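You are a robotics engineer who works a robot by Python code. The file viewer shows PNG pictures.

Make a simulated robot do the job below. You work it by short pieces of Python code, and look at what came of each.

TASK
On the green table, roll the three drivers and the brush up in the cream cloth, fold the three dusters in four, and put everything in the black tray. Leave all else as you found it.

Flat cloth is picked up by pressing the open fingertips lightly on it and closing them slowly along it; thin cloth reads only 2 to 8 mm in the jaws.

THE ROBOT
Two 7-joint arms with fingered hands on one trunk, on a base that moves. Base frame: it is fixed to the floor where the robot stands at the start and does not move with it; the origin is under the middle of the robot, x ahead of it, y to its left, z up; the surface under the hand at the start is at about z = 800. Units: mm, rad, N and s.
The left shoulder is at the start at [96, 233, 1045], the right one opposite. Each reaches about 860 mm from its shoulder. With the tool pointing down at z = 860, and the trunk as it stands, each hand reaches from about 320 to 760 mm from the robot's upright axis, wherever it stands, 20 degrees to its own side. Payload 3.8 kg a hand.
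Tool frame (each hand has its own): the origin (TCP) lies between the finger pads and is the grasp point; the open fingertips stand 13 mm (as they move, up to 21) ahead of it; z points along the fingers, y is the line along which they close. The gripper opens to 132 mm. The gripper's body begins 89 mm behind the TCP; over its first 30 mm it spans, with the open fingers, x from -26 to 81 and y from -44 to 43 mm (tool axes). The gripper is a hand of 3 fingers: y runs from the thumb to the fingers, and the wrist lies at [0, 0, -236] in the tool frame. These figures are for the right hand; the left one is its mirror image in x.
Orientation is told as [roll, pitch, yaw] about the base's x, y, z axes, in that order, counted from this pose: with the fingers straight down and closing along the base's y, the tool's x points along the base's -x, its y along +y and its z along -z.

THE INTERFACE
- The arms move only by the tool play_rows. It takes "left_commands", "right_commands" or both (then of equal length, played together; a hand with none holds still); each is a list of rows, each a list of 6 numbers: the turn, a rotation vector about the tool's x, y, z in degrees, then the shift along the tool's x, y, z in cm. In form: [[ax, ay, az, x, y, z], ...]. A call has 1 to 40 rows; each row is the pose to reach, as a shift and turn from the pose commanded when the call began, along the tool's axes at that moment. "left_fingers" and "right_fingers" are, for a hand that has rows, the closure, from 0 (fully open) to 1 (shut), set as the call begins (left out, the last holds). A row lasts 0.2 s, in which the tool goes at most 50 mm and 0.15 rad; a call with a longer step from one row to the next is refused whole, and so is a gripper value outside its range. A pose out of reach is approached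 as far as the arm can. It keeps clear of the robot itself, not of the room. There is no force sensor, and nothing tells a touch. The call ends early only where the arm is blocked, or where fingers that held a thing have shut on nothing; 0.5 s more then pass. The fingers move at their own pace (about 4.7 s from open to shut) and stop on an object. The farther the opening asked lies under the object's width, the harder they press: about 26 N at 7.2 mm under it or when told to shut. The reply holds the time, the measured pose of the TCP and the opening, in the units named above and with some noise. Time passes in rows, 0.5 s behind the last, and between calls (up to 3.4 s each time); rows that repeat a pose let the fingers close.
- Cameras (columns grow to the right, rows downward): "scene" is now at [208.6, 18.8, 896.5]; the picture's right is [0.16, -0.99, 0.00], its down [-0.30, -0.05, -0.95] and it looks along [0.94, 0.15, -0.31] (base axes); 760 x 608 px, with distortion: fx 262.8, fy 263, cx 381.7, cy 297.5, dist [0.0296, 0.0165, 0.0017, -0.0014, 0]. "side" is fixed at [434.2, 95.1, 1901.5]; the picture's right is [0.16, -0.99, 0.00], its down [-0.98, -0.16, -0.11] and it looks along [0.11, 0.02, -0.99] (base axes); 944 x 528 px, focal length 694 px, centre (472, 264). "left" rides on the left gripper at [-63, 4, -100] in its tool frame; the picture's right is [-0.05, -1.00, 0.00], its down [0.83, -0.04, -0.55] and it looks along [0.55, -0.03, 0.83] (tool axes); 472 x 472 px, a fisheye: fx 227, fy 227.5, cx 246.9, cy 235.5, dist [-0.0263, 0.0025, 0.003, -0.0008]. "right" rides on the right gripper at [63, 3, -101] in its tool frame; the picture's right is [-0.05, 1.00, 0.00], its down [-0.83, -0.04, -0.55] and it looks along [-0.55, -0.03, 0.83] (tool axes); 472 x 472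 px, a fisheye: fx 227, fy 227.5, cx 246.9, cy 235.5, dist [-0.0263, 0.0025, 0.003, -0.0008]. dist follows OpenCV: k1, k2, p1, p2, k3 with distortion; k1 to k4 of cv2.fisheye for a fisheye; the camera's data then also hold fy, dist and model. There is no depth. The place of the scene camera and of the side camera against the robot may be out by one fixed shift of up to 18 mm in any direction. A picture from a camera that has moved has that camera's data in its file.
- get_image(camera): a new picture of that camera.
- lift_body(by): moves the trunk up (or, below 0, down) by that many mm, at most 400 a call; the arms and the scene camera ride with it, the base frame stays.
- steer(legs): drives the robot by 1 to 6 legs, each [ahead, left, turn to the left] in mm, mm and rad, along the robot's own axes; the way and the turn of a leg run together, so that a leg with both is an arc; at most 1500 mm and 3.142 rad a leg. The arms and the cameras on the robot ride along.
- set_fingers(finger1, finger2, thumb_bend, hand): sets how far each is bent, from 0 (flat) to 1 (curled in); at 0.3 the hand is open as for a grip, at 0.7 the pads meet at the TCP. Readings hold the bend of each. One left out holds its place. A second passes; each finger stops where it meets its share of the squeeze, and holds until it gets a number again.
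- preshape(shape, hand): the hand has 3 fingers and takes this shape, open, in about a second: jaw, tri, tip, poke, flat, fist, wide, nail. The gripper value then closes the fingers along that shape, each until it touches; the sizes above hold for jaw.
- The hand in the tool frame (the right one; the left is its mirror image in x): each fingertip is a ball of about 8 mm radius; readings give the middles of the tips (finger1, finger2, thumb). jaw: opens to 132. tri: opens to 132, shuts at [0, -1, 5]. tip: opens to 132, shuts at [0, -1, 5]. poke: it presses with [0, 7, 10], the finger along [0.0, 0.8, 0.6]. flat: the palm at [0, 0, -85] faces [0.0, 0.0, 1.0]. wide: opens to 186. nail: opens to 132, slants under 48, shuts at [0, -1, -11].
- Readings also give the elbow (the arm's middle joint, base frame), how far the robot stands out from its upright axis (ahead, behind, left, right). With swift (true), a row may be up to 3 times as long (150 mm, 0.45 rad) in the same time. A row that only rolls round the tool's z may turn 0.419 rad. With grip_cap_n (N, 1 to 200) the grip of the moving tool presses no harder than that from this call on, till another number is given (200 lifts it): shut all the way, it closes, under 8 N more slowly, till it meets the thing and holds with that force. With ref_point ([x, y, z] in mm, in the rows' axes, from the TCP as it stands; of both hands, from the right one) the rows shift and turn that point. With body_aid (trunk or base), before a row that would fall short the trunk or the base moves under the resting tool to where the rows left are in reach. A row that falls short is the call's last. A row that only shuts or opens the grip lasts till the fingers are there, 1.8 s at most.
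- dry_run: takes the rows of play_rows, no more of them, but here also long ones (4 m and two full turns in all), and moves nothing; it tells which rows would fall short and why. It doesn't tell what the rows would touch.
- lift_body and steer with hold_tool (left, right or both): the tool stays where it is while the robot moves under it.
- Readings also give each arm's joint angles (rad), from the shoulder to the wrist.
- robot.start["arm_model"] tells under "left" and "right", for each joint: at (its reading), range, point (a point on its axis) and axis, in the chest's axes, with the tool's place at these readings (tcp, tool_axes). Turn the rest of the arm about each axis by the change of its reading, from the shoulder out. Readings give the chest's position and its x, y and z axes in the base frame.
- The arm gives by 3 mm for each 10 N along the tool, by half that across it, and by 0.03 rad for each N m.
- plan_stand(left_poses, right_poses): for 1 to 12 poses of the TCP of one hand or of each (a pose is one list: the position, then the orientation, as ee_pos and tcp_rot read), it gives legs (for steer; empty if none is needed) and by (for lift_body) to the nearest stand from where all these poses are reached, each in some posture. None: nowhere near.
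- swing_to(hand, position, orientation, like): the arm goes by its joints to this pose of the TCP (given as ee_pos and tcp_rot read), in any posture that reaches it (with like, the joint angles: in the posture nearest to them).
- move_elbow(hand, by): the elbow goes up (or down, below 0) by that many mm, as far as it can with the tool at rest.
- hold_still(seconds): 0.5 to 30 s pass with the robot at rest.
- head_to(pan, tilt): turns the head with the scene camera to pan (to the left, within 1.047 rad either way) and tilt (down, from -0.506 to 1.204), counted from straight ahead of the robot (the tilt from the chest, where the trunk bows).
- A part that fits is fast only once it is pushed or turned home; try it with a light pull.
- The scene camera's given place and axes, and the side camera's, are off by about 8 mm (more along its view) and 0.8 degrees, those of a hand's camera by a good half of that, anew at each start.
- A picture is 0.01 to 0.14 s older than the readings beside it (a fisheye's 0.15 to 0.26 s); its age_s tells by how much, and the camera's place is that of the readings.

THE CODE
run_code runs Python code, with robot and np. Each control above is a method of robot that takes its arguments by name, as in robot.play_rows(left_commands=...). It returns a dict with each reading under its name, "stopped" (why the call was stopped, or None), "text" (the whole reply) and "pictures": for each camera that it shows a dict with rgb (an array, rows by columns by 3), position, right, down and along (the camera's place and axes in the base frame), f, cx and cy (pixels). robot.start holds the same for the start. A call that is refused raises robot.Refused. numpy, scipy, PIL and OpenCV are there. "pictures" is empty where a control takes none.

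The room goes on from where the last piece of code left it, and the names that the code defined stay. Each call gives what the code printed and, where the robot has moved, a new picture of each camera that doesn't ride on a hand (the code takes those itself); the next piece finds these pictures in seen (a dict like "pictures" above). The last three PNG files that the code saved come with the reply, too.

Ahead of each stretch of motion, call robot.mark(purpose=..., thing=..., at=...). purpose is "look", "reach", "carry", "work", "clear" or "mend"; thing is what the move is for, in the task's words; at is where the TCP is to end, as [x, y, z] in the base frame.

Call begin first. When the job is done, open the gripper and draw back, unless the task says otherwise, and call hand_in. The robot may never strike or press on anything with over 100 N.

Request:
begin()

```text
The code runs in /workdir/runs/start0.
clock: 0.0
left_ee_pos: [527.8, 335.4, 964.2]
left_tcp_rot: [0.002, 0.0, -0.009]
left_grip_width: 132.0
left_shape: jaw
left_bend: [0.3, 0.3, 0.3]
left_fingertips: [[-12.1, 74.4, 5.1], [12.6, 73.9, 6.1], [0.4, -74.7, 4.5]]
left_joint angles: [2.32, 1.517, -1.501, 1.625, -1.25, 1.712, -0.956]
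left_elbow: [273.0, 483.0, 1148.9]
right_ee_pos: [357.8, -103.5, 959.0]
right_tcp_rot: [0.007, -0.007, 0.0]
right_grip_width: 132.0
right_shape: jaw
right_bend: [0.3, 0.3, 0.3]
right_fingertips: [[12.2, 74.2, 5.0], [-11.4, 74.0, 5.2], [-0.1, -75.3, 3.7]]
right_joint angles: [2.253, 1.143, -1.096, 2.231, 2.033, -1.689, 0.086]
right_elbow: [355.0, -400.0, 1144.9]
trunk travel left (down, up): [-335.0, 146.0]
robot x, y, heading: [1.2, -0.8, 0.001]
stands out: [610.0, 280.0, 560.0, 470.0]
chest position: [49.3, 0.0, 1034.9]
chest axes: [[0.8643, 0.0, -0.5031], [0.0, 1.0, 0.0], [0.5031, 0.0, 0.8643]]
head pan, tilt: [0.157, 0.311]
at 0 s; pictures: scene, side
```

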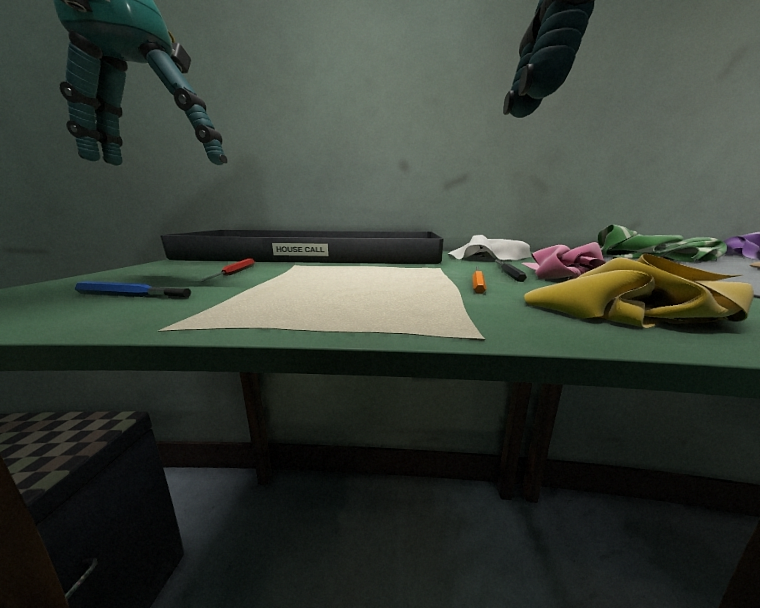

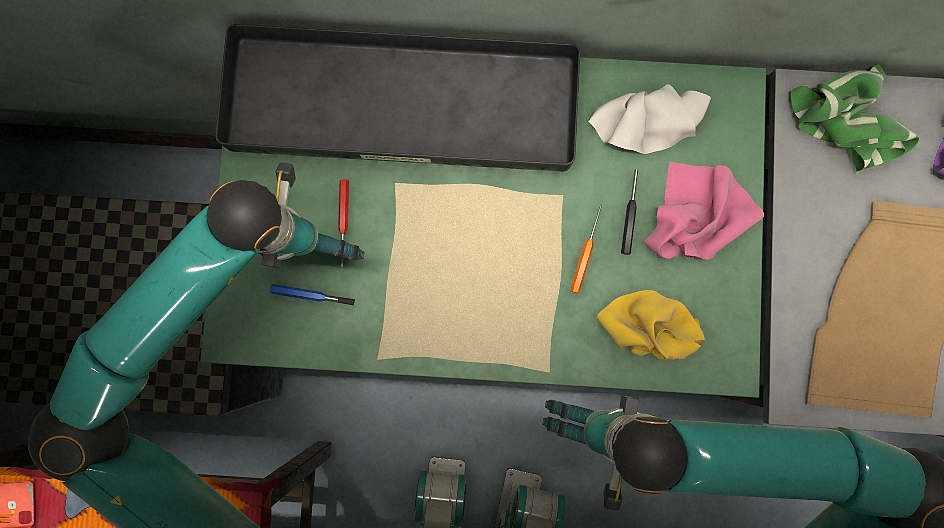

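```python
import cv2, json
from PIL import Image
print(robot.start.keys())
for k,v in robot.start.items():
    if k not in ('pictures','text'): print(k, v)
for k,p in robot.start['pictures'].items():
    print(k,{a:(b if a!='rgb' else b.shape) for a,b in p.items()})
s=robot.start['pictures']['side']['rgb']
Image.fromarray(s).resize((1888,1056),Image.LANCZOS).save('side.png')
Image.fromarray(robot.start['pictures']['scene']['rgb']).resize((1520,1216),Image.LANCZOS).save('scene.png')
print([m for m in dir(robot) if not m.startswith('_')])
```

```text
dict_keys(['stopped', 'text', 'clock', 'left_ee_pos', 'left_tcp_rot', 'left_grip_width', 'left_shape', 'left_bend', 'left_fingertips', 'left_joint angles', 'left_elbow', 'right_ee_pos', 'right_tcp_rot', 'right_grip_width', 'right_shape', 'right_bend', 'right_fingertips', 'right_joint angles', 'right_elbow', 'trunk travel left (down, up)', 'robot x, y, heading', 'stands out', 'chest position', 'chest axes', 'head pan, tilt', 'pictures', 'arm_model'])
stopped None
clock 0.0
left_ee_pos [527.8, 335.4, 964.2]
left_tcp_rot [0.002, 0.0, -0.009]
left_grip_width 132.0
left_shape jaw
left_bend [0.3, 0.3, 0.3]
left_fingertips [[-12.1, 74.4, 5.1], [12.6, 73.9, 6.1], [0.4, -74.7, 4.5]]
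left_joint angles [2.32, 1.517, -1.501, 1.625, -1.25, 1.712, -0.956]
left_elbow [273.0, 483.0, 1148.9]
right_ee_pos [357.8, -103.5, 959.0]
right_tcp_rot [0.007, -0.007, 0.0]
right_grip_width 132.0
right_shape jaw
right_bend [0.3, 0.3, 0.3]
right_fingertips [[12.2, 74.2, 5.0], [-11.4, 74.0, 5.2], [-0.1, -75.3, 3.7]]
right_joint angles [2.253, 1.143, -1.096, 2.231, 2.033, -1.689, 0.086]
right_elbow [355.0, -400.0, 1144.9]
trunk travel left (down, up) [-335.0, 146.0]
robot x, y, heading [1.2, -0.8, 0.001]
stands out [610.0, 280.0, 560.0, 470.0]
chest position [49.3, 0.0, 1034.9]
chest axes [[0.8643, 0.0, -0.5031], [0.0, 1.0, 0.0], [0.5031, 0.0, 0.8643]]
head pan, tilt [0.157, 0.311]
arm_model {'left': {'at': [2.31902, 1.51634, -1.50098, 1.6249, -1.24913, 1.71287, -0.95574], 'range': [[-1.15192, 2.96706], [-0.40143, 2.56563], [-2.56563, 2.56563], [0.03491, 2.51327], [-2.86234, 2.86234], [-2.00713, 2.00713], [-3.00197, 3.00197]], 'point': [[20.0, 173.9, 0.0], [35.0, 232.8, 32.7], [59.6, 312.7, 81.4], [135.8, 483.3, 211.2], [203.8, 451.9, 277.1], [330.0, 334.9, 383.7], [357.7, 335.0, 336.2]], 'axis': [[0.0, -0.9553, -0.2955], [-0.6803, -0.2166, 0.7002], [-0.2544, -0.8262, -0.5027], [0.7266, 0.1798, -0.6631], [-0.6236, 0.5778, -0.5266], [0.5034, 0.8122, 0.295], [-0.5038, -0.0015, 0.8638]], 'slides': [False, False, False, False, False, False, False], 'tcp': [449.0, 335.3, 179.5], 'tool_axes': [[-0.8638, 0.008, -0.5038], [0.0061, 1.0, 0.0053], [0.5038, 0.0015, -0.8638]]}, 'right': {'at': [2.25409, 1.14406, -1.09694, 2.23018, 2.03261, -1.68896, 0.08465], 'range': [[-1.15192, 2.96706], [-0.40143, 2.56563], [-2.56563, 2.56563], [0.03491, 2.51327], [-2.86234, 2.86234], [-2.00713, 2.00713], [-3.00197, 3.00197]], 'point': [[20.0, -173.9, 0.0], [35.8, -233.1, 31.8], [85.7, -290.1, 91.9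], [208.7, -399.8, 248.9], [211.9, -305.1, 279.9], [184.4, -105.0, 293.1], [212.4, -104.6, 245.7]], 'axis': [[0.0, -0.9553, 0.2955], [0.6313, -0.2292, -0.7409], [0.5153, -0.59, 0.6216], [-0.8262, -0.1494, 0.5431], [-0.1359, 0.9886, 0.0653], [0.8576, 0.0843, 0.5074], [0.5086, 0.0075, -0.861]], 'slides': [False, False, False, False, False, False, False], 'tcp': [304.6, -103.3, 89.6], 'tool_axes': [[-0.861, 0.0003, -0.5086], [-0.0036, 1.0, 0.0066], [0.5086, 0.0075, -0.861]]}}
scene {'position': array([208.6,  18.8, 896.5]), 'right': array([ 0.1562, -0.9877,  0.    ]), 'down': array([-0.3019, -0.0477, -0.9521]), 'along': array([ 0.9405,  0.1487, -0.3056]), 'f': 262.8, 'cx': 381.7, 'cy': 297.5, 'fy': 263.0, 'dist': array([ 0.0296,  0.0165,  0.0017, -0.0014,  0.    ]), 'model': 'radial', 'age_s': 0.089, 'rgb': (608, 760, 3)}
right {'position': array([ 295.2,  -99.9, 1058.9]), 'right': array([0.0515, 0.9986, 0.0078]), 'down': array([ 0.8275, -0.0471,  0.5595]), 'along': array([ 0.5591, -0.0224, -0.8288]), 'f': 227.0, 'cx': 246.9, 'cy': 235.5, 'fy': 227.5, 'dist': array([-0.0263,  0.0025,  0.003 , -0.0008]), 'model': 'fisheye', 'age_s': 0.257, 'rgb': (472, 472, 3)}
left {'position': array([ 591.1,  338.8, 1064.6]), 'right': array([ 0.0447, -0.9991, -0.0017]), 'down': array([-0.831 , -0.0381,  0.555 ]), 'along': array([-0.5545, -0.0234, -0.8318]), 'f': 227.0, 'cx': 246.9, 'cy': 235.5, 'fy': 227.5, 'dist': array([-0.0263,  0.0025,  0.003 , -0.0008]), 'model': 'fisheye', 'age_s': 0.235, 'rgb': (472, 472, 3)}
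side {'position': array([ 434.2,   95.1, 1901.5]), 'right': array([ 0.1568, -0.9876,  0.    ]), 'down': array([-0.982 , -0.1559, -0.1071]), 'along': array([ 0.1058,  0.0168, -0.9942]), 'f': 693.6, 'cx': 472.0, 'cy': 264.0, 'age_s': 0.093, 'rgb': (528, 944, 3)}
['Refused', 'start']
at 0 s; pictures: side.png, scene.png
```

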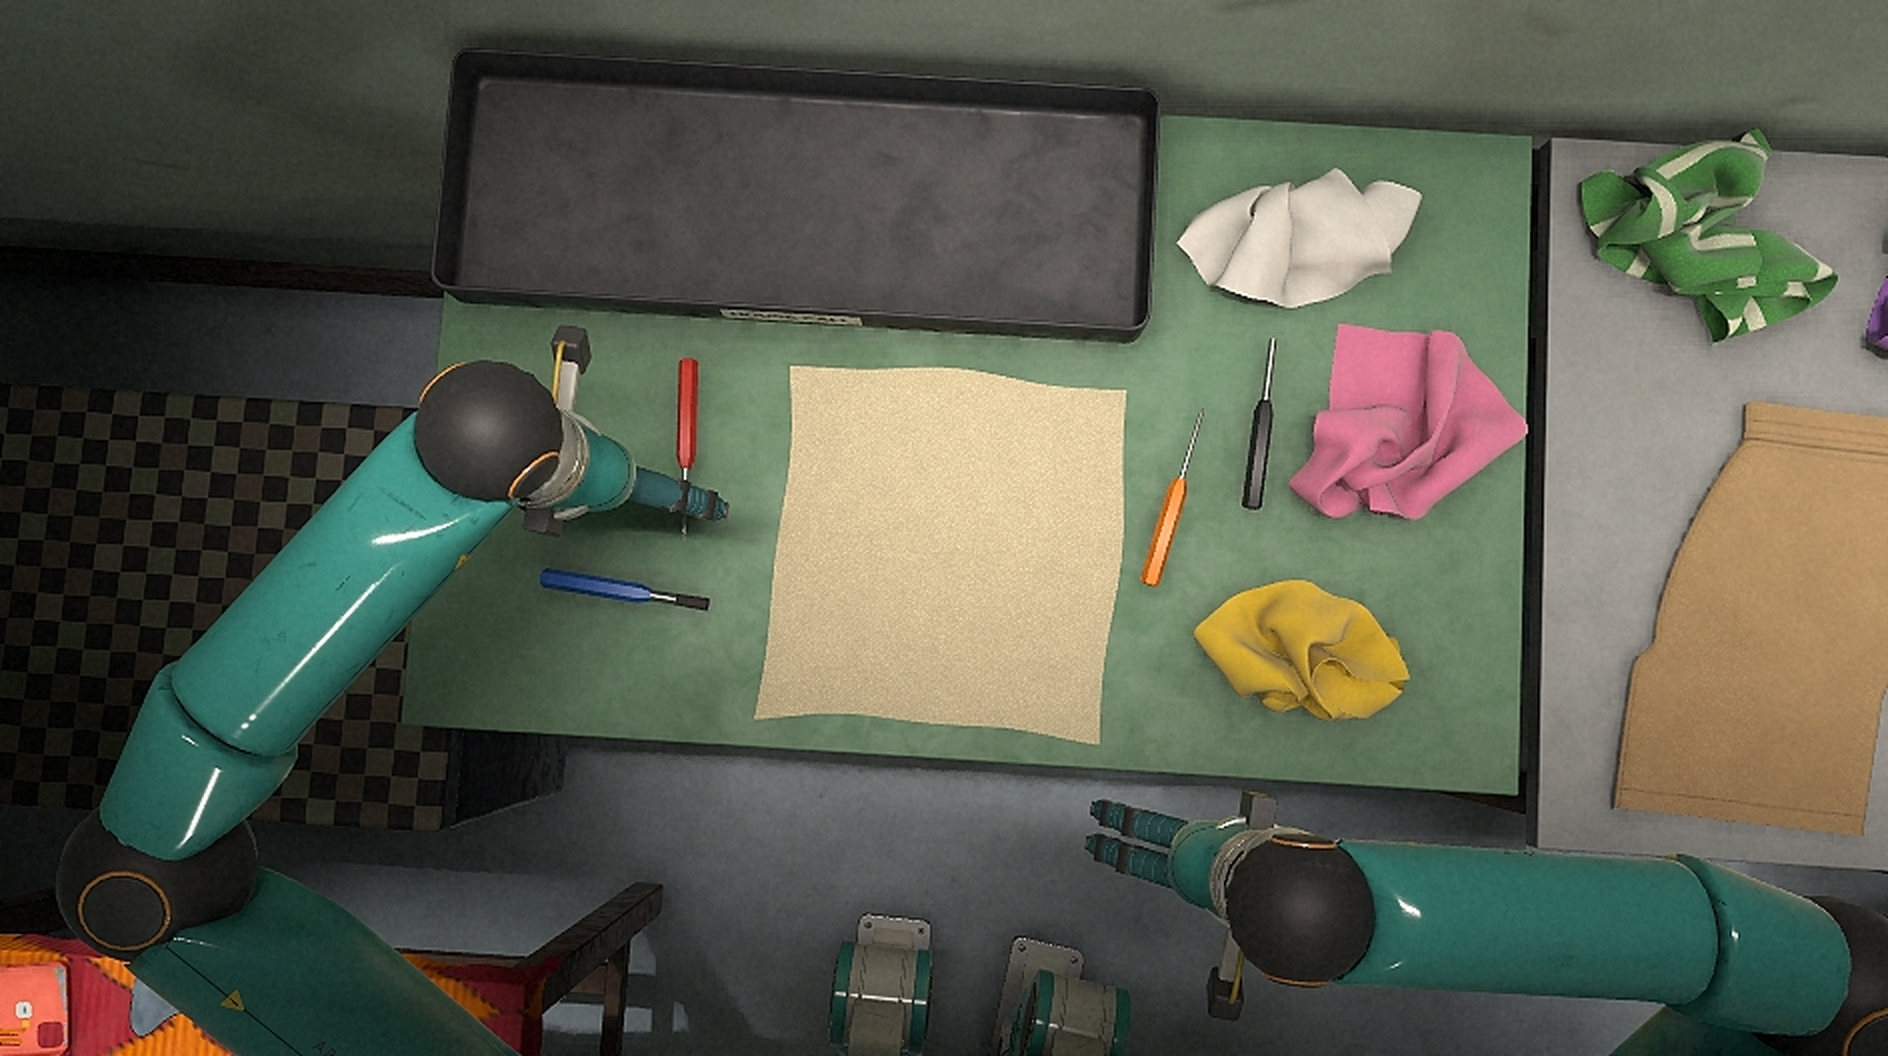

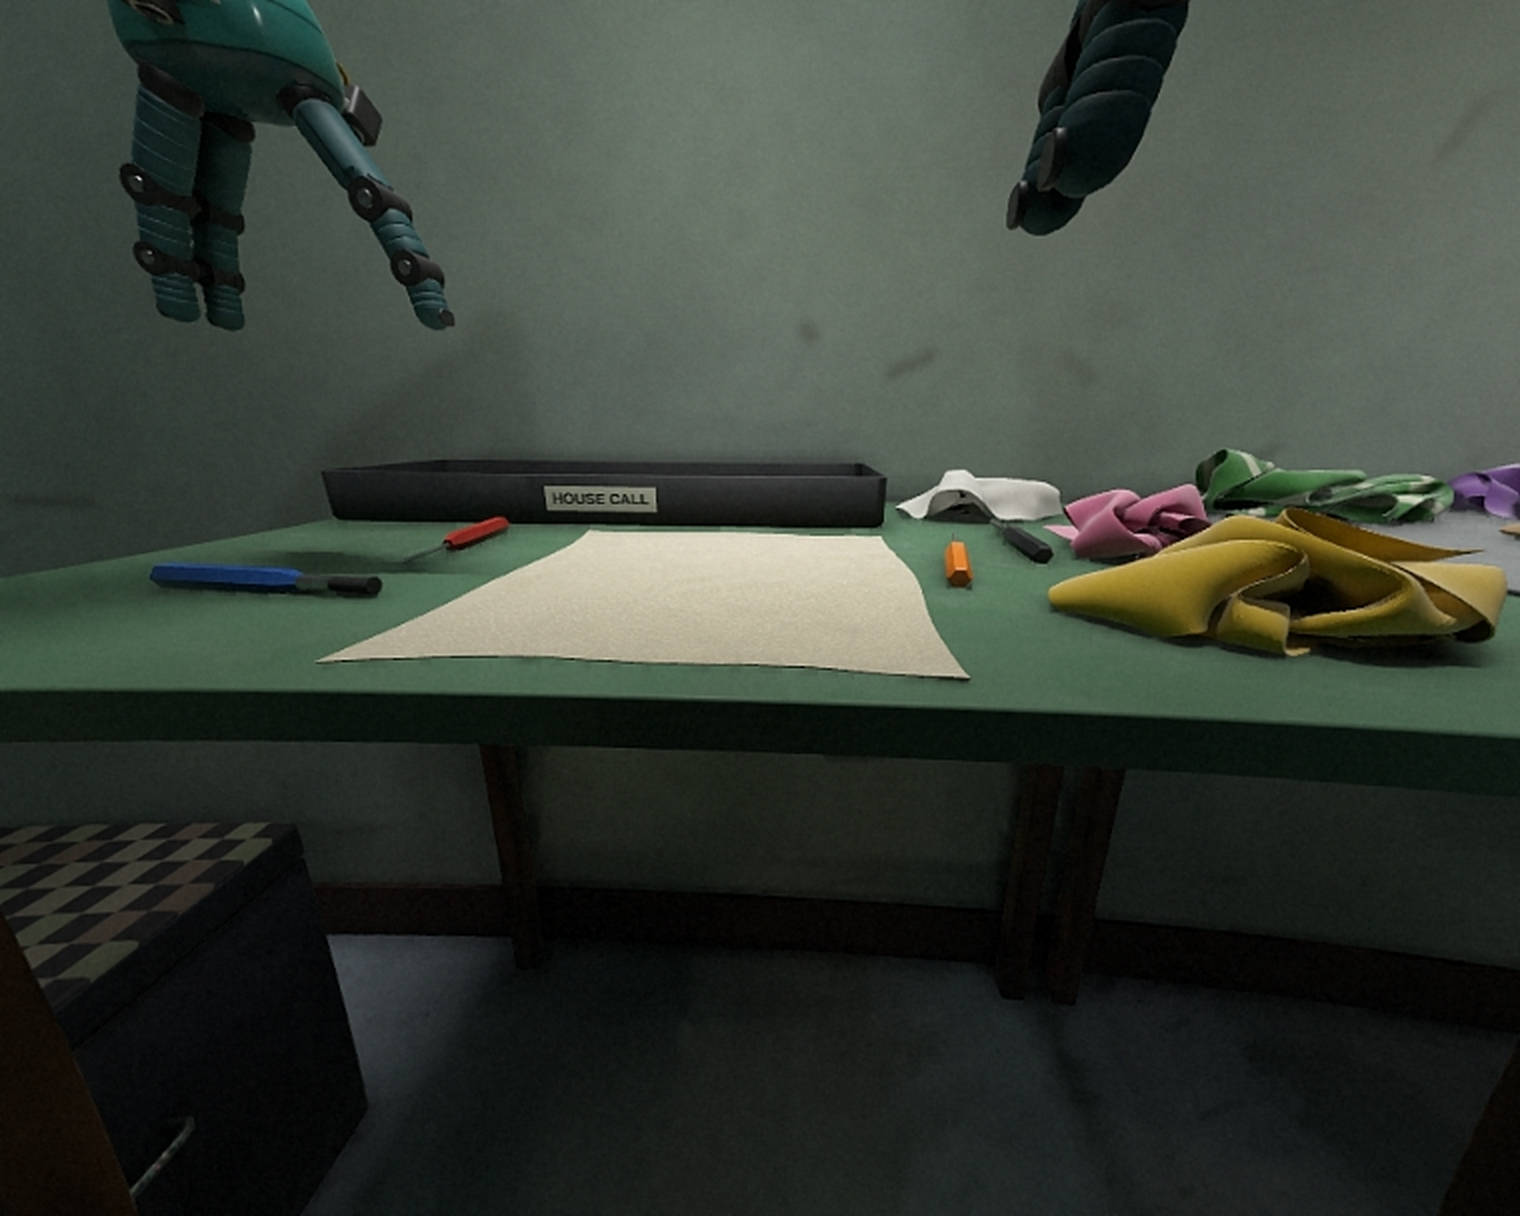

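```python
import numpy as np, cv2
from scipy.spatial.transform import Rotation as Rot
np.set_printoptions(precision=1,suppress=True,linewidth=150)
def camR(p): return np.stack([p['right'],p['down'],p['along']],1)
def Kof(p): return np.array([[p['f'],0,p['cx']],[0,p.get('fy',p['f']),p['cy']],[0,0,1.]])
def ray(p,u,v):
    pt=np.array([[[u,v]]],float); K=Kof(p); m=p.get('model')
    if m=='fisheye': n=cv2.fisheye.undistortPoints(pt,K,np.array(p['dist'],float).reshape(4,1))[0,0]
    elif m=='radial': n=cv2.undistortPointsIter(pt,K,np.array(p['dist'],float),None,None,(3,100,1e-9))[0,0]
    else: n=np.array([(u-p['cx'])/p['f'],(v-p['cy'])/p['f']])
    d=camR(p)@np.array([n[0],n[1],1.]); return np.array(p['position'],float),d/np.linalg.norm(d)
def onz(p,u,v,z):
    o,d=ray(p,u,v); return o+d*(z-o[2])/d[2]
def proj(p,X):
    X=np.atleast_2d(np.array(X,float)); c=(X-p['position'])@camR(p); K=Kof(p); m=p.get('model')
    if m=='fisheye':
        r=np.hypot(c[:,0],c[:,1]); th=np.arctan2(r,c[:,2]); k=p['dist']
        td=th*(1+k[0]*th**2+k[1]*th**4+k[2]*th**6+k[3]*th**8); s=td/np.maximum(r,1e-9)
        return np.stack([K[0,0]*c[:,0]*s+K[0,2],K[1,1]*c[:,1]*s+K[1,2]],1)
    if m=='radial': return cv2.projectPoints(c,np.zeros(3),np.zeros(3),K,np.array(p['dist'],float))[0][:,0]
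    return np.stack([K[0,0]*c[:,0]/c[:,2]+K[0,2],K[1,1]*c[:,1]/c[:,2]+K[1,2]],1)
def tri(obs):
    A=np.zeros((3,3));b=np.zeros(3);rs=[]
    for p,u,v in obs:
        o,d=ray(p,u,v);M=np.eye(3)-np.outer(d,d);A+=M;b+=M@o;rs.append((o,M))
    X=np.linalg.solve(A,b); return X,[float(np.linalg.norm(M@(X-o))) for o,M in rs]
def pic(c): return robot.get_image(camera=c)['pictures'][c]
def save(p,name,s=2,box=None,gain=1.0):
    a=p['rgb'] if isinstance(p,dict) else p
    if box: a=a[box[1]:box[3],box[0]:box[2]]
    a=cv2.resize(a,None,fx=s,fy=s,interpolation=cv2.INTER_CUBIC)
    if gain!=1: a=np.clip(255*(a/255.)**(1/gain),0,255).astype(np.uint8)
    Image.fromarray(a).save(name)
P0=robot.start['pictures']
save(P0['left'],'l.png',2.5,gain=1.3); save(P0['right'],'r.png',2.5,gain=1.3)
S=P0['side'];C=P0['scene']
for a,b in [((755,718),(317,661)),((1100,744),(970,679)),((790,366),(588,531)),((1126,391),(881,537))]:
    print(tri([(S,a[0]/2-.25,a[1]/2-.25),(C,b[0]/2-.25,b[1]/2-.25)]))
```

```text
(array([381.7, 235.7, 802.3]), [2.2337547681038097, 2.2337547681037564])
(array([402.7, -32.1, 803.8]), [1.1162653569170997, 1.1162653569171221])
(array([662. , 256.6, 803.8]), [0.8221103513512615, 0.8221103513511614])
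(array([684.1, -12.8, 802.4]), [0.48545873483177027, 0.4854587348317674])
at 0 s; pictures: l.png, r.png
```

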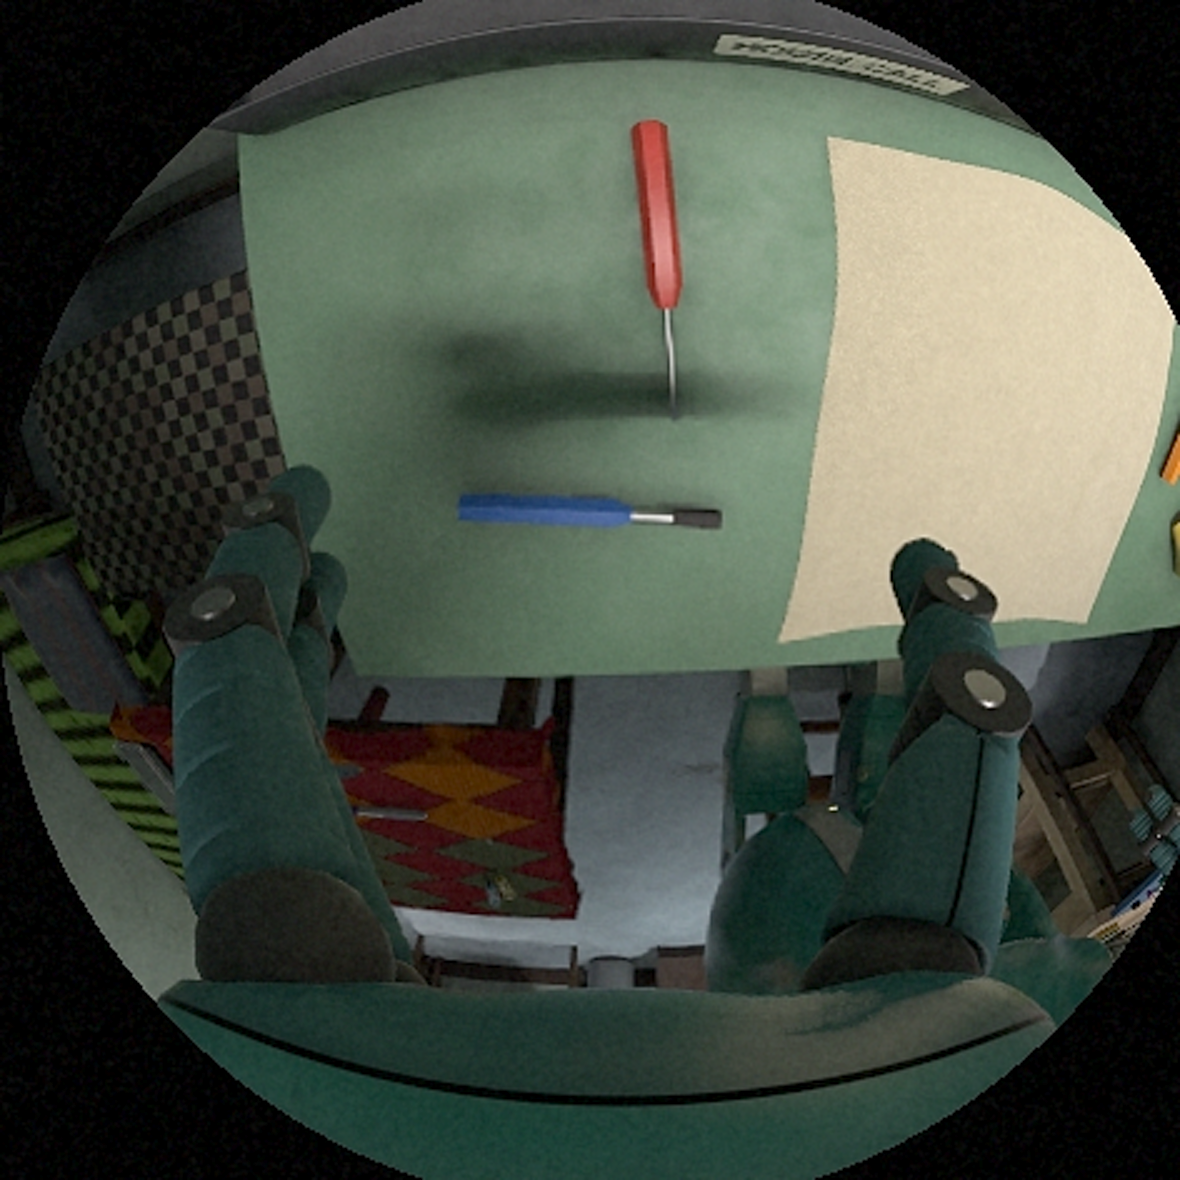

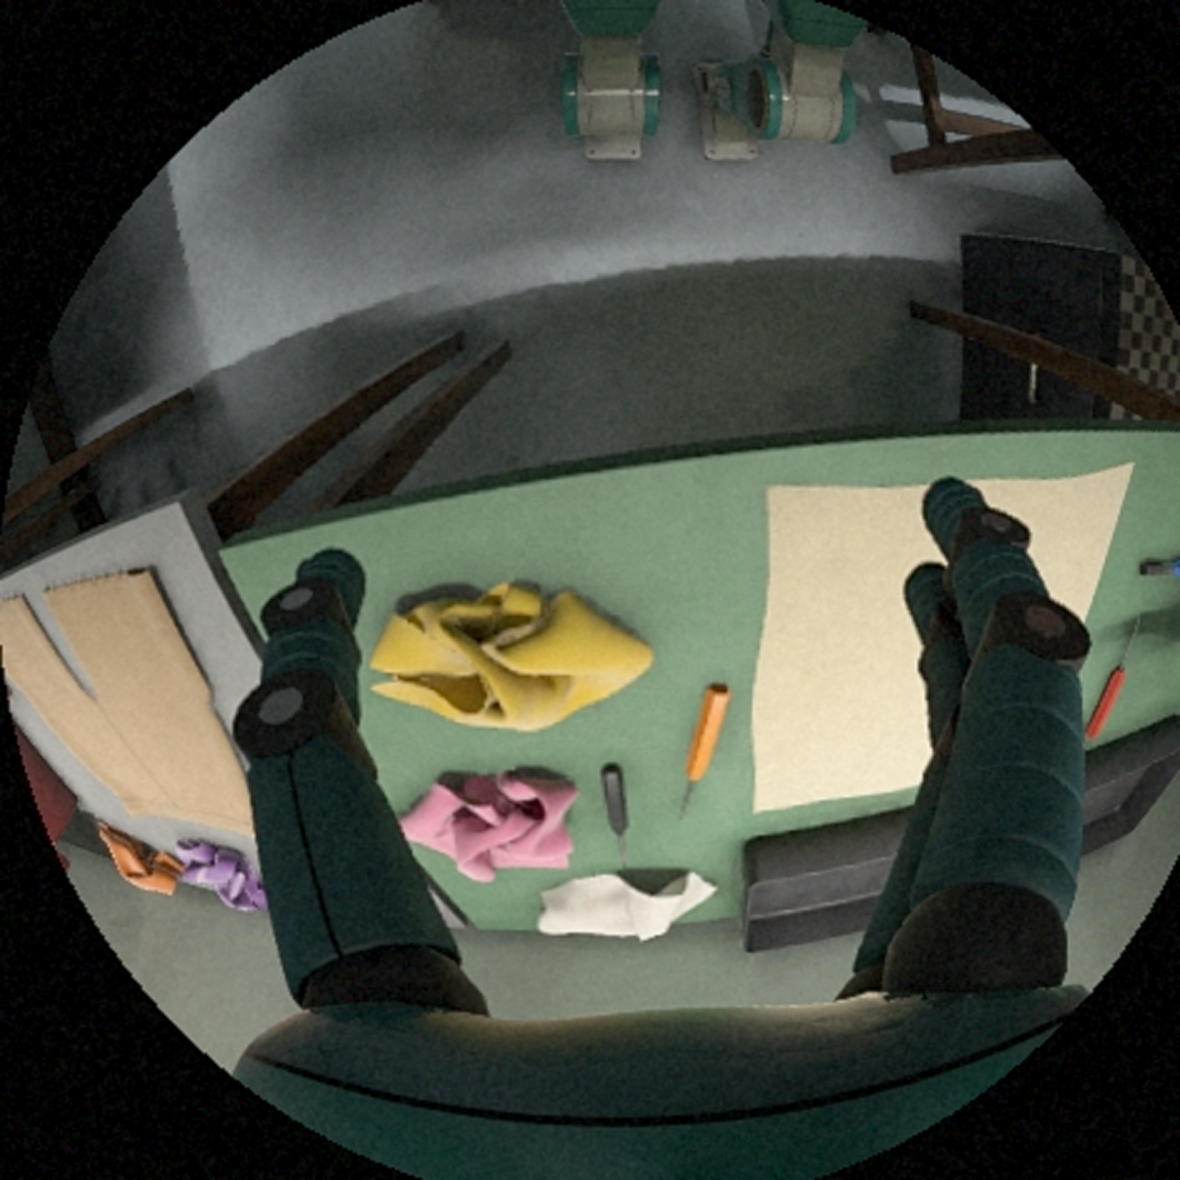

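```python
L=P0['left'];R=P0['right']
def q(x,s): return (x[0]+.5)/s-.5,(x[1]+.5)/s-.5
pts={'NL':dict(S=(755,718),C=(317,661),L=(779,642),R=(1134,463)),
'NR':dict(S=(1100,744),C=(970,679),L=(1087,623),R=(767,487)),
'FL':dict(S=(790,366),C=(588,531),L=(829,137)),
'FR':dict(S=(1126,391),C=(881,537),R=(754,811)),
'redtip':dict(S=(684,535),L=(675,419),R=(1139,615)),
'redend':dict(S=(688,359),L=(648,122),R=(1092,737)),
'brushtip':dict(S=(709,603),L=(721,518),R=(1141,568)),
'brushend':dict(S=(541,577),L=(459,507)),
'orend':dict(S=(1151,584),R=(718,686)),
'ortip':dict(S=(1203,409),R=(682,818)),
'blend':dict(S=(1252,508),R=(611,765)),
'bltip':dict(S=(1273,338),R=(624,868)),
'tNL':dict(S=(402,721),L=(358,675)),
'tNR':dict(S=(1517,794),R=(220,549)),
}
cams=dict(S=(S,2),C=(C,2),L=(L,2.5),R=(R,2.5))
for k,d in pts.items():
    ob=[(cams[c][0],*q(v,cams[c][1])) for c,v in d.items()]
    print(k,{c:onz(cams[c][0],*q(v,cams[c][1]),801)[:2] for c,v in d.items()},tri(ob)[0])
    if 'L' in d and 'R' in d: print('   LR',tri([(cams[c][0],*q(d[c],2.5)) for c in 'LR']))
for k,v,z in [('trayNL',(432,285),845),('trayNR',(1147,335),845),('trayFL',(455,48),845),('trayFR',(1160,88),845),('tFR',(1531,136),800),('white',(1300,235),820),('pink',(1410,420),820),('yellow',(1300,650),820)]:
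    print(k,onz(S,*q(v,2),z))
print(tri([(S,*q((432,283),2)),(C,*q((322,471),2))]),tri([(S,*q((1143,335),2)),(C,*q((884,476),2))]))
```

```text
NL {'S': array([379.9, 237.4]), 'C': array([385.2, 236.6]), 'L': array([381.2, 230.6]), 'R': array([385.4, 250.1])} [382.4 235.1 806. ]
   LR (array([384.4, 235.2, 809.5]), [3.2357198154851576, 3.235719815485148])
NR {'S': array([402.4, -33.5]), 'C': array([408.5, -32.4]), 'L': array([400.5, -43.1]), 'R': array([411. , -28.3])} [404.8 -31.8 806.6]
   LR (array([407. , -30.6, 809.7]), [0.1815967550980727, 0.1815967550980898])
FL {'S': array([662.2, 257.7]), 'C': array([675.8, 262.9]), 'L': array([664.7, 247.1])} [661.3 253.8 806.4]
FR {'S': array([684.4, -13.4]), 'C': array([691. , -12.7]), 'R': array([697.4,  -5.2])} [683.9 -11.1 805.7]
redtip {'S': array([513.6, 318.1]), 'L': array([514.7, 308.4]), 'R': array([521.1, 340.3])} [513.2 313.9 814.2]
   LR (array([513.4, 312.9, 814.2]), [5.774526248949906, 5.774526248949992])
redend {'S': array([654.9, 340.1]), 'L': array([658.3, 329.3]), 'R': array([682.7, 378.4])} [649.7 333.1 825.7]
   LR (array([649.2, 331.9, 825.8]), [3.2570582000261945, 3.257058200026063])
brushtip {'S': array([463.3, 288.9]), 'L': array([462.7, 279.5]), 'R': array([472.2, 309.6])} [464.6 285.2 814.3]
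   LR (array([465.5, 284.4, 814.5]), [4.023597786608178, 4.023597786608097])
brushend {'S': array([462.7, 424.4]), 'L': array([463.6, 417.4])} [462.7 421.2 800.1]
orend {'S': array([533.2, -55.3]), 'R': array([546.6, -47.2])} [531.2 -51.8 817.4]
ortip {'S': array([679.6, -76.7]), 'R': array([699. , -65.8])} [675.1 -71.  817.3]
blend {'S': array([ 606.1, -126.4]), 'R': array([ 621.7, -119.8])} [ 603.4 -121.   816.1]
bltip {'S': array([ 746.3, -124.7]), 'R': array([ 785.3, -117.5])} [ 739.  -117.8  825.9]
tNL {'S': array([334.1, 511.1]), 'L': array([336.9, 506.5])} [333.4 510.7 797.4]
tNR {'S': array([ 415.3, -361.1]), 'R': array([ 424.2, -356.1])} [ 418.8 -355.3  806.2]
trayNL [672.8 538.1 845. ]
trayNR [720.8 -18.9 845. ]
trayFL [865.4 557.9 845. ]
trayFR [920.5  -0.8 845. ]
tFR [ 948.4 -312.5  800. ]
white [ 828.  -131.2  820. ]
pink [ 692.3 -236.7  820. ]
yellow [ 498.8 -174.3  820. ]
(array([675.3, 533.4, 851.2]), [3.40411329079941, 3.4041132907994593]) (array([718.2, -14.1, 852.9]), [0.8018568905863122, 0.8018568905863026])
at 0 s; pictures: none, as the robot has not moved
```

```python
R0=np.diag([-1.,1,-1])
def Rrpy(rpy): return Rot.from_euler('xyz',rpy).as_matrix()@R0
def rpyR(Rm): return Rot.from_matrix(Rm@R0).as_euler('xyz')
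def Rax(ax,deg): 
    ax=np.array(ax,float); return Rot.from_rotvec(ax/np.linalg.norm(ax)*np.radians(deg)).as_matrix()
def ori(yaw,tilt=0,toward=0):
    # yaw of the hand, then the fingers are tilted by 'tilt' deg so that they point toward azimuth 'toward'
    a=np.radians(toward); return Rax([np.sin(a),-np.cos(a),0],tilt)@Rax([0,0,1],yaw)@R0
st=robot.start
for h in ('left','right'):
    Rm=Rrpy(st[h+'_tcp_rot']);T=np.array(st[h+'_ee_pos'])
    tips=T+np.array(st[h+'_fingertips'])@Rm.T
    uv=proj(P0[h],tips); print(h,uv*2.5, 'side',proj(S,tips)*2,'scene',proj(C,tips)*2)
    a=cv2.resize(P0[h]['rgb'],None,fx=2.5,fy=2.5,interpolation=cv2.INTER_CUBIC)
    a=np.clip(255*(a/255.)**(1/1.5),0,255).astype(np.uint8)
    for t,u in zip(tips,uv):
        r=8/np.linalg.norm(t-P0[h]['position'])*227*2.5
        cv2.circle(a,tuple(int(x) for x in (u+.5)*2.5),int(r),(255,0,0),1)
    Image.fromarray(a[400:800]).save(h+'.png')
    print('cam in tool',Rm.T@(P0[h]['position']-T),np.round(Rm.T@camR(P0[h]),4).tolist())
AM=st['arm_model']
def fk(h,qj,rd):
    m=AM[h];Rt=np.eye(3);t=np.zeros(3);pts=[];axs=[]
    for i in range(7):
        p=np.array(m['point'][i]);a=np.array(m['axis'][i]);a=a/np.linalg.norm(a)
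        pts.append(Rt@p+t);axs.append(Rt@a)
        Ri=Rot.from_rotvec(a*(qj[i]-m['at'][i])).as_matrix()
        t=t+Rt@(p-Ri@p);Rt=Rt@Ri
    Cx=np.array(rd['chest axes']).T;cp=np.array(rd['chest position'])
    return Cx@(Rt@np.array(m['tcp'])+t)+cp, Cx@Rt@np.array(m['tool_axes']).T, np.array(pts)@Cx.T+cp, np.array(axs)@Cx.T
for h in ('left','right'):
    o=fk(h,st[h+'_joint angles'],st);print(o[0],np.round(o[1],2),o[2])
save(S,'s.png',5,(570,70,780,380))
```

```text
left [[299.3 504.9]
 [323.7 592. ]
 [922.9 581.3]] side [[516.2 451.5]
 [510.2 486.9]
 [726.1 504.9]] scene [[233.4 313. ]
 [183.8 304.5]
 [440.  309.3]]
cam in tool [ -63.3    4.2 -100.4] [[-0.0537, 0.8306, 0.5543], [-0.9987, -0.0445, -0.0301], [-0.0003, -0.5551, 0.8317]]
right [[934.7 500.6]
 [913.4 586.6]
 [304.8 577.9]] side [[1106.5  837.9]
 [1111.8  802.6]
 [1330.2  855.2]] scene [[1130.9   91.8]
 [1077.9  156.6]
 [3056.  -358.4]]
cam in tool [  61.9    4.3 -100.3] [[-0.0516, -0.8314, -0.5533], [0.9986, -0.0432, -0.0282], [-0.0004, -0.554, 0.8325]]
[528.  335.5 964.6] [[-1.  0.  0.]
 [ 0.  1.  0.]
 [-0.  0. -1.]] [[  66.6  173.9 1024.8]
 [  96.   232.8 1045.6]
 [ 141.7  312.7 1075.3]
 [ 272.7  483.4 1149.3]
 [ 364.6  452.  1172.1]
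 [ 527.3  335.1 1200.9]
 [ 527.5  335.2 1146. ]]
[ 357.2 -103.1  958.8] [[-1. -0.  0.]
 [-0.  1.  0.]
 [-0.  0. -1.]] [[  66.6 -173.9 1024.8]
 [  96.2 -233.1 1044.4]
 [ 169.7 -290.  1071.1]
 [ 355.1 -399.6 1144.8]
 [ 373.4 -304.9 1169.9]
 [ 355.9 -104.8 1195.2]
 [ 356.2 -104.4 1140.1]]
at 0 s; pictures: left.png, right.png, s.png
```

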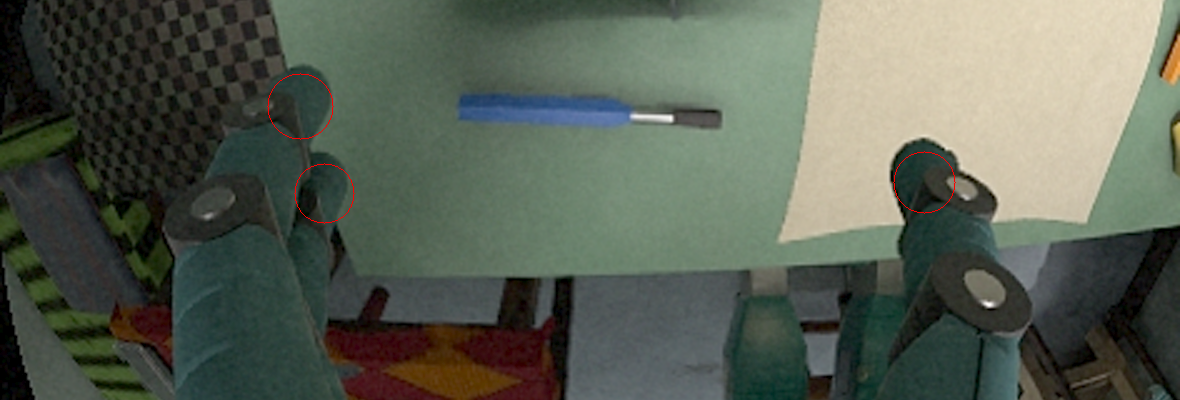

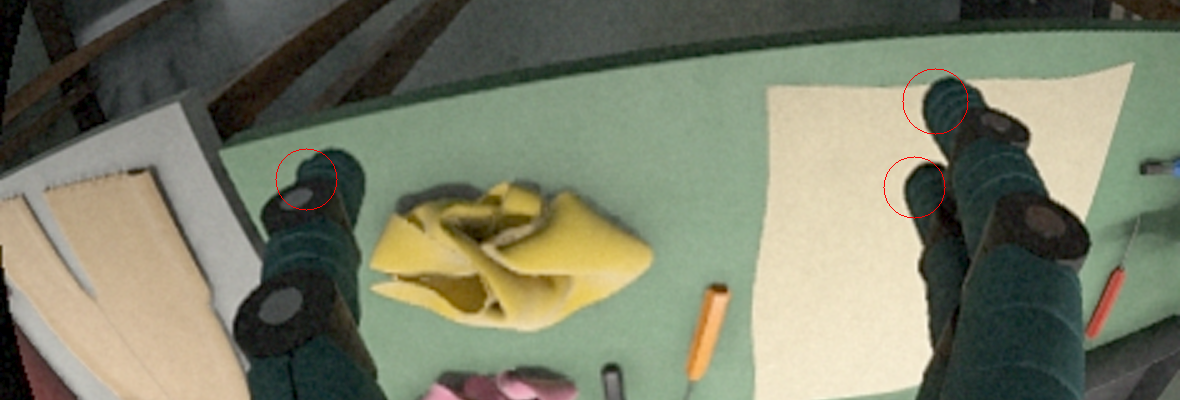

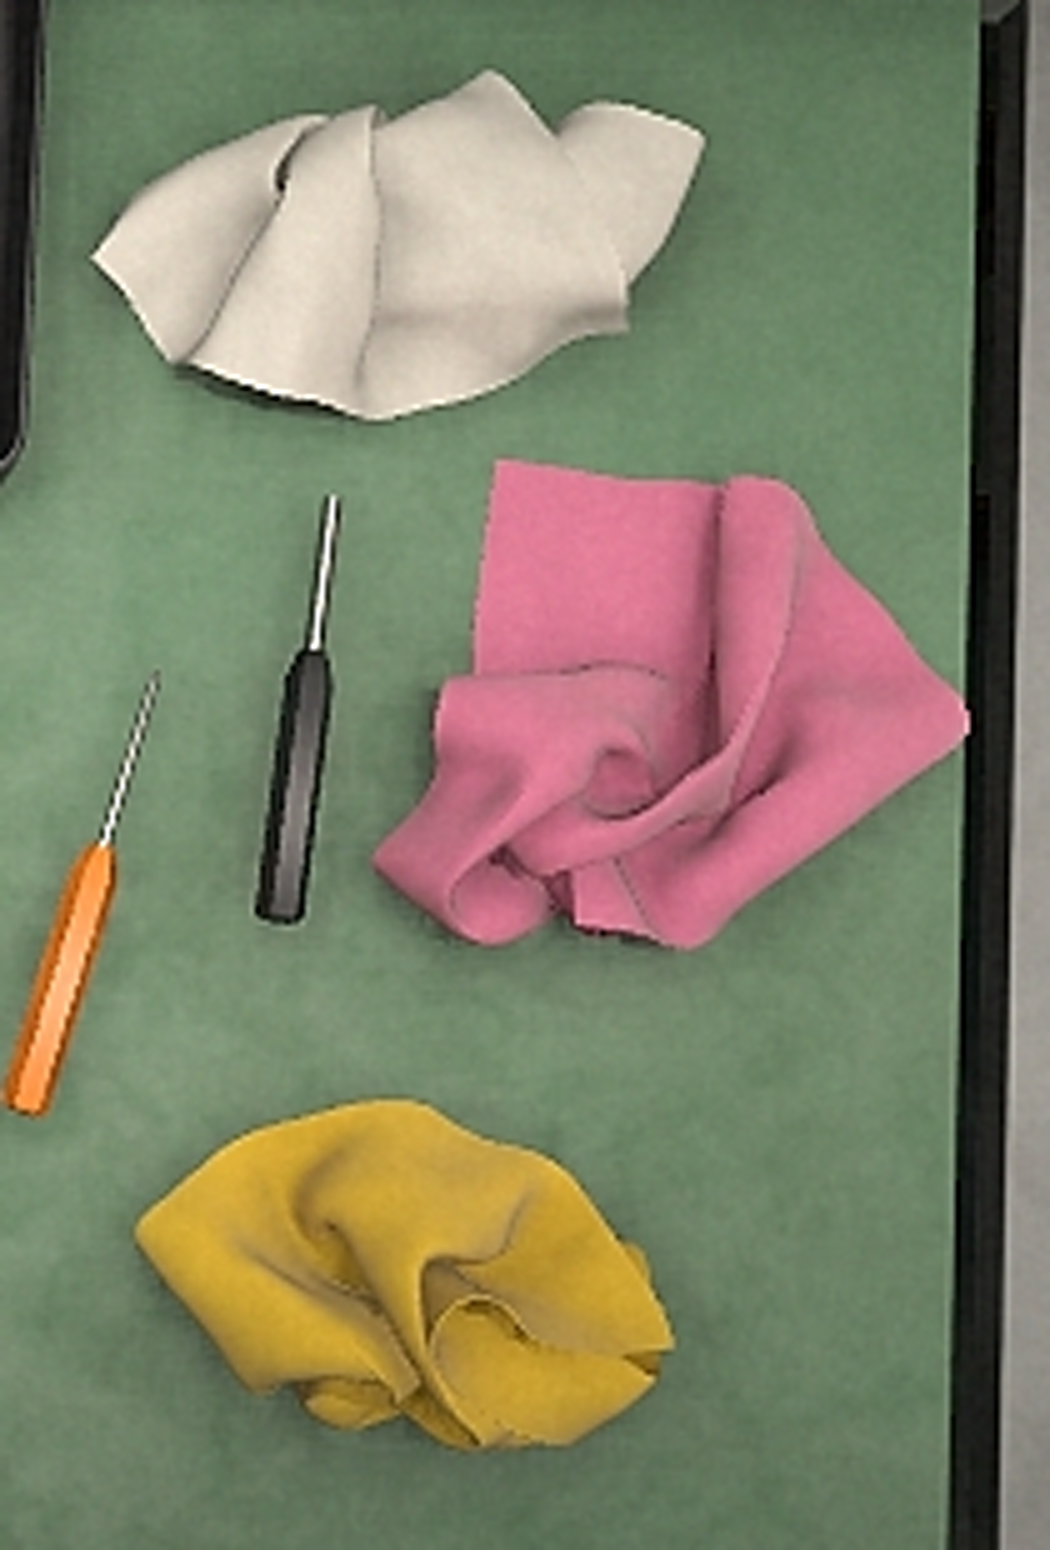

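```python
from scipy.optimize import least_squares
from scipy.interpolate import PchipInterpolator, CubicHermiteSpline
# ---------- calibration
VIEWS={'S':('side',S),'C':('scene',C),'L':('left',L),'R':('right',R)}
OBS=[] # (point,view,u,v,sigma)
for k,d in pts.items():
    for c,v in d.items(): OBS.append((k,c,*q(v,cams[c][1]),0.7 if k in('NL','NR','FL','FR','tNL','tNR') else 1.3))
HZ={k:(1 if k in('NL','NR','FL','FR') else 0 if k in('tNL','tNR') else 7) for k in pts}
FIX=[] # (xyz,view,u,v,sigma)
def tipsW(rd,h): return np.array(rd[h+'_ee_pos'])+np.array(rd[h+'_fingertips'])@Rrpy(rd[h+'_tcp_rot']).T
tl,tr=tipsW(st,'left'),tipsW(st,'right')
for X,u in zip(tl,[(299,497),(318,581),(921.5,568.5)]): FIX.append((X,'L',*q(u,2.5),1.8))
for X,u in zip(tr,[(954,510),(934,593),(335,580)]): FIX.append((X,'R',*q(u,2.5),1.8))
FIX+= [(tl[2],'S',*q((717,506),2),2.),(tr[0],'S',*q((1098,846),2),2.),(tr[1],'S',*q((1102,811),2),2.)]
FIX+= [(tl[0],'C',*q((227,315),2),2.),(tl[1],'C',*q((180,306),2),2.),(tl[2],'C',*q((432,313),2),2.)]
CAL={c:np.zeros(6) for c in('side','scene','left','right')}
def corr(p,c,x=None):
    x=CAL[c] if x is None else x
    Rc=camR(p);o=dict(p);o['position']=np.array(p['position'])+Rc@x[:3];Rn=Rc@Rot.from_rotvec(np.radians(x[3:])).as_matrix()
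    o['right'],o['down'],o['along']=Rn.T;return o
def bundle():
    global ZT,PT
    names=sorted(set(o[0] for o in OBS));cs=list(CAL);hv=[v for v in VIEWS if VIEWS[v][0] in('left','right')]
    X0=[]
    for n in names:
        o=[o for o in OBS if o[0]==n][0];X0.append(onz(VIEWS[o[1]][1],o[2],o[3],805+HZ[n])[:2])
    x0=np.r_[np.zeros(24),805,np.zeros(6*len(hv)),np.ravel(X0)]
    def res(x):
        cal={c:x[6*i:6*i+6] for i,c in enumerate(cs)};z=x[24];e=x[25:25+6*len(hv)].reshape(-1,6);XY=x[25+6*len(hv):].reshape(-1,2)
        cv={v:corr(p,c,cal[c]) for v,(c,p) in VIEWS.items()};cw=dict(cv)
        for i,v in enumerate(hv): cw[v]=corr(cv[v],None,e[i])
        r=[]
        for n,v,u,w,s in OBS: r+=list((proj(cw[v],[*XY[names.index(n)],z+HZ[n]])[0]-[u,w])/s)
        for X,v,u,w,s in FIX: r+=list((proj(cv[v],X)[0]-[u,w])/s)
        for c in cs: r+=list(cal[c]/([9,9,10,.6,.6,.6] if c in('side','scene') else [3,3,3,.4,.4,.4]))
        r+=list((e/[1.8,1.8,1.8,.25,.25,.25]).ravel());r.append((z-801)/6)
        return np.array(r)
    o=least_squares(res,x0,loss='soft_l1');x=o.x
    for i,c in enumerate(cs): CAL[c]=x[6*i:6*i+6]
    ZT=x[24];PT={n:np.r_[xy,ZT+HZ[n]] for n,xy in zip(names,x[25+6*len(hv):].reshape(-1,2))}
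    cov=np.linalg.inv(o.jac.T@o.jac)
    print('ZT',round(ZT,1),'+-',round(cov[24,24]**.5,1),'rms',np.sqrt(np.mean(o.fun**2)).round(2),{c:np.round(v,2).tolist() for c,v in CAL.items()})
    print('view errs',{v:np.round(x[25+6*i:31+6*i],1).tolist() for i,v in enumerate(hv)})
bundle();print(PT)
def cpic(c): return corr(pic(c),c)
# ---------- motion
CMD={h:[np.array(st[h+'_ee_pos'],float),R0.copy()] for h in('left','right')}
LAST=st
def path(h,keys,v=36,w=0.125,n=None,ease=(True,True)):
    # keys: (pos, R or None[, speed mm/row]); smooth curve through them
    P=[CMD[h][0]];Rs=[CMD[h][1]];t=[0]
    for k in keys:
        p=np.array(k[0],float);Rk=Rs[-1] if len(k)<2 or k[1] is None else k[1];vv=k[2] if len(k)>2 else v
        t.append(t[-1]+max(np.linalg.norm(p-P[-1])/vv,Rot.from_matrix(Rk@Rs[-1].T).magnitude()/w*1.15,0.7));P.append(p);Rs.append(Rk)
    Rm=Rs[len(Rs)//2]
    Y=np.c_[np.array(P),[Rot.from_matrix(r@Rm.T).as_rotvec() for r in Rs]];t=np.array(t)
    if len(t)>2: D=PchipInterpolator(t,Y).derivative()(t)
    else: D=np.tile((Y[1]-Y[0])/t[1],(2,1))
    D[0]=(Y[1]-Y[0])/(t[1]-t[0])*(0.4 if ease[0] else 1);D[-1]=(Y[-1]-Y[-2])/(t[-1]-t[-2])*(0.3 if ease[1] else 1)
    sp=CubicHermiteSpline(t,Y,D);N=n or max(1,int(np.ceil(t[-1])))
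    while True:
        y=sp(np.linspace(0,t[-1],N+1));Ps=y[:,:3];Rr=Rot.from_rotvec(y[:,3:])*Rot.from_matrix(Rm)
        if np.linalg.norm(np.diff(Ps,axis=0),axis=1).max()<48 and (Rr[1:]*Rr[:-1].inv()).magnitude().max()<0.146: break
        N+=1
    return [(p,r) for p,r in zip(Ps[1:],Rr[1:].as_matrix())]
def rows(h,poses):
    T,Rm=CMD[h]
    return [[float(x) for x in np.r_[np.degrees(Rot.from_matrix(Rm.T@r).as_rotvec()),Rm.T@(p-T)/10]] for p,r in poses]
def status(rd,hs=('left','right')):
    for h in hs:
        e=np.array(rd[h+'_ee_pos'])-CMD[h][0];er=np.degrees(Rot.from_matrix(Rrpy(rd[h+'_tcp_rot'])@CMD[h][1].T).as_rotvec())
        print(h,rd[h+'_ee_pos'],'err',e,er,'w',rd[h+'_grip_width'],'tips',rd[h+'_fingertips'],'q',np.round(rd[h+'_joint angles'],2).tolist())
    if rd.get('stopped'): print('STOPPED',rd['stopped'])
def sync(rd=None,hs=('left','right')):
    rd=rd or LAST
    for h in hs: CMD[h]=[np.array(rd[h+'_ee_pos'],float),Rrpy(rd[h+'_tcp_rot'])]
def cl(wd): return float(np.clip(1-wd/132,0,1))
def play(l=None,r=None,lw=None,rw=None,dry=False,quiet=False,**kw):
    global LAST
    ps={h:list(p) for h,p in(('left',l),('right',r)) if p is not None}
    N=max(len(p) for p in ps.values())
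    for h in ps: ps[h]+= [ps[h][-1]]*(N-len(ps[h]))
    if dry:
        k=max(1,int(np.ceil(N/40)))
        o=robot.dry_run(**{h+'_commands':rows(h,p[::-1][::k][::-1]) for h,p in ps.items()});print(o['text'][:900]);return o
    for i in range(0,N,40):
        a={h+'_commands':rows(h,p[i:i+40]) for h,p in ps.items()}
        if i==0:
            if lw is not None:a['left_fingers']=cl(lw)
            if rw is not None:a['right_fingers']=cl(rw)
        LAST=robot.play_rows(**a,**kw)
        for h,p in ps.items(): CMD[h]=[np.array(p[i:i+40][-1][0]),np.array(p[i:i+40][-1][1])]
        if LAST.get('stopped'):
            status(LAST,ps);print(LAST['text']);sync(LAST,ps);raise RuntimeError('stopped: '+str(LAST['stopped']))
    if not quiet: status(LAST,ps)
    return LAST
def go(l=None,r=None,lw=None,rw=None,v=36,same=True,**kw):
    pl=path('left',l,v) if l else None;pr=path('right',r,v) if r else None
    if pl and pr and same:
        N=max(len(pl),len(pr));pl=path('left',l,v,n=N);pr=path('right',r,v,n=N)
    return play(pl,pr,lw,rw,**kw)
def hold(h,n): return [(CMD[h][0].copy(),CMD[h][1].copy())]*n
def mark(p,t,at): robot.mark(purpose=p,thing=t,at=[float(x) for x in at])
def unit(a): a=np.array(a,float);return a/np.linalg.norm(a)
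def V(*a): return np.array(a,float)
dr=unit(PT['redtip']-PT['redend']);gR=PT['redend']+22*dr;do=unit(PT['ortip']-PT['orend']);gO=PT['orend']+22*do
yR=np.degrees(np.arctan2(-dr[1],-dr[0]));yO=np.degrees(np.arctan2(do[1],do[0]));print(gR,yR,gO,yO)
go(l=[([*gR[:2],860],ori(yR))],r=[([*gO[:2],860],ori(yO))],dry=True)
```

```text
ZT 803.1 +- 1.6 rms 0.49 {'side': [3.99, -3.41, 4.1, -0.08, 0.12, -0.14], 'scene': [4.97, -3.21, -3.63, -0.28, 0.15, -0.11], 'left': [-0.04, 2.33, 0.58, 0.04, 0.29, -0.32], 'right': [-5.02, -0.72, -1.63, 0.17, -0.7, -0.03]}
view errs {'L': [-0.8, -0.7, 0.5, 0.1, 0.1, -0.3], 'R': [-0.4, -0.1, 1.1, 0.1, -0.1, 0.1]}
{'FL': array([663.4, 250.4, 804.1]), 'FR': array([686.4, -18.8, 804.1]), 'NL': array([383.3, 230.3, 804.1]), 'NR': array([406.8, -38.7, 804.1]), 'blend': array([ 607.6, -129.8,  810.1]), 'bltip': array([ 747.2, -127.9,  810.1]), 'brushend': array([465.4, 414.2, 810.1]), 'brushtip': array([465.8, 280.7, 810.1]), 'orend': array([535.2, -59.5, 810.1]), 'ortip': array([680.2, -79.7, 810.1]), 'redend': array([654.9, 331.4, 810.1]), 'redtip': array([515.4, 309.5, 810.1]), 'tNL': array([336.8, 502.3, 803.1]), 'tNR': array([ 419.6, -365.5,  803.1])}
[633.2 328.  810.1] 8.90690325927596 [557.  -62.5 810.1] -7.950338381648463
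every row is in reach
left fingertips at the last pose, as now bent (base frame): [[634.0, 402.0, 855.0], [610.0, 399.0, 855.0], [644.0, 253.0, 856.0]]
right fingertips at the last pose, as now bent (base frame): [[556.0, 13.0, 857.0], [580.0, 10.0, 857.0], [547.0, -136.0, 857.0]]
at 0 s; pictures: scene, side
```

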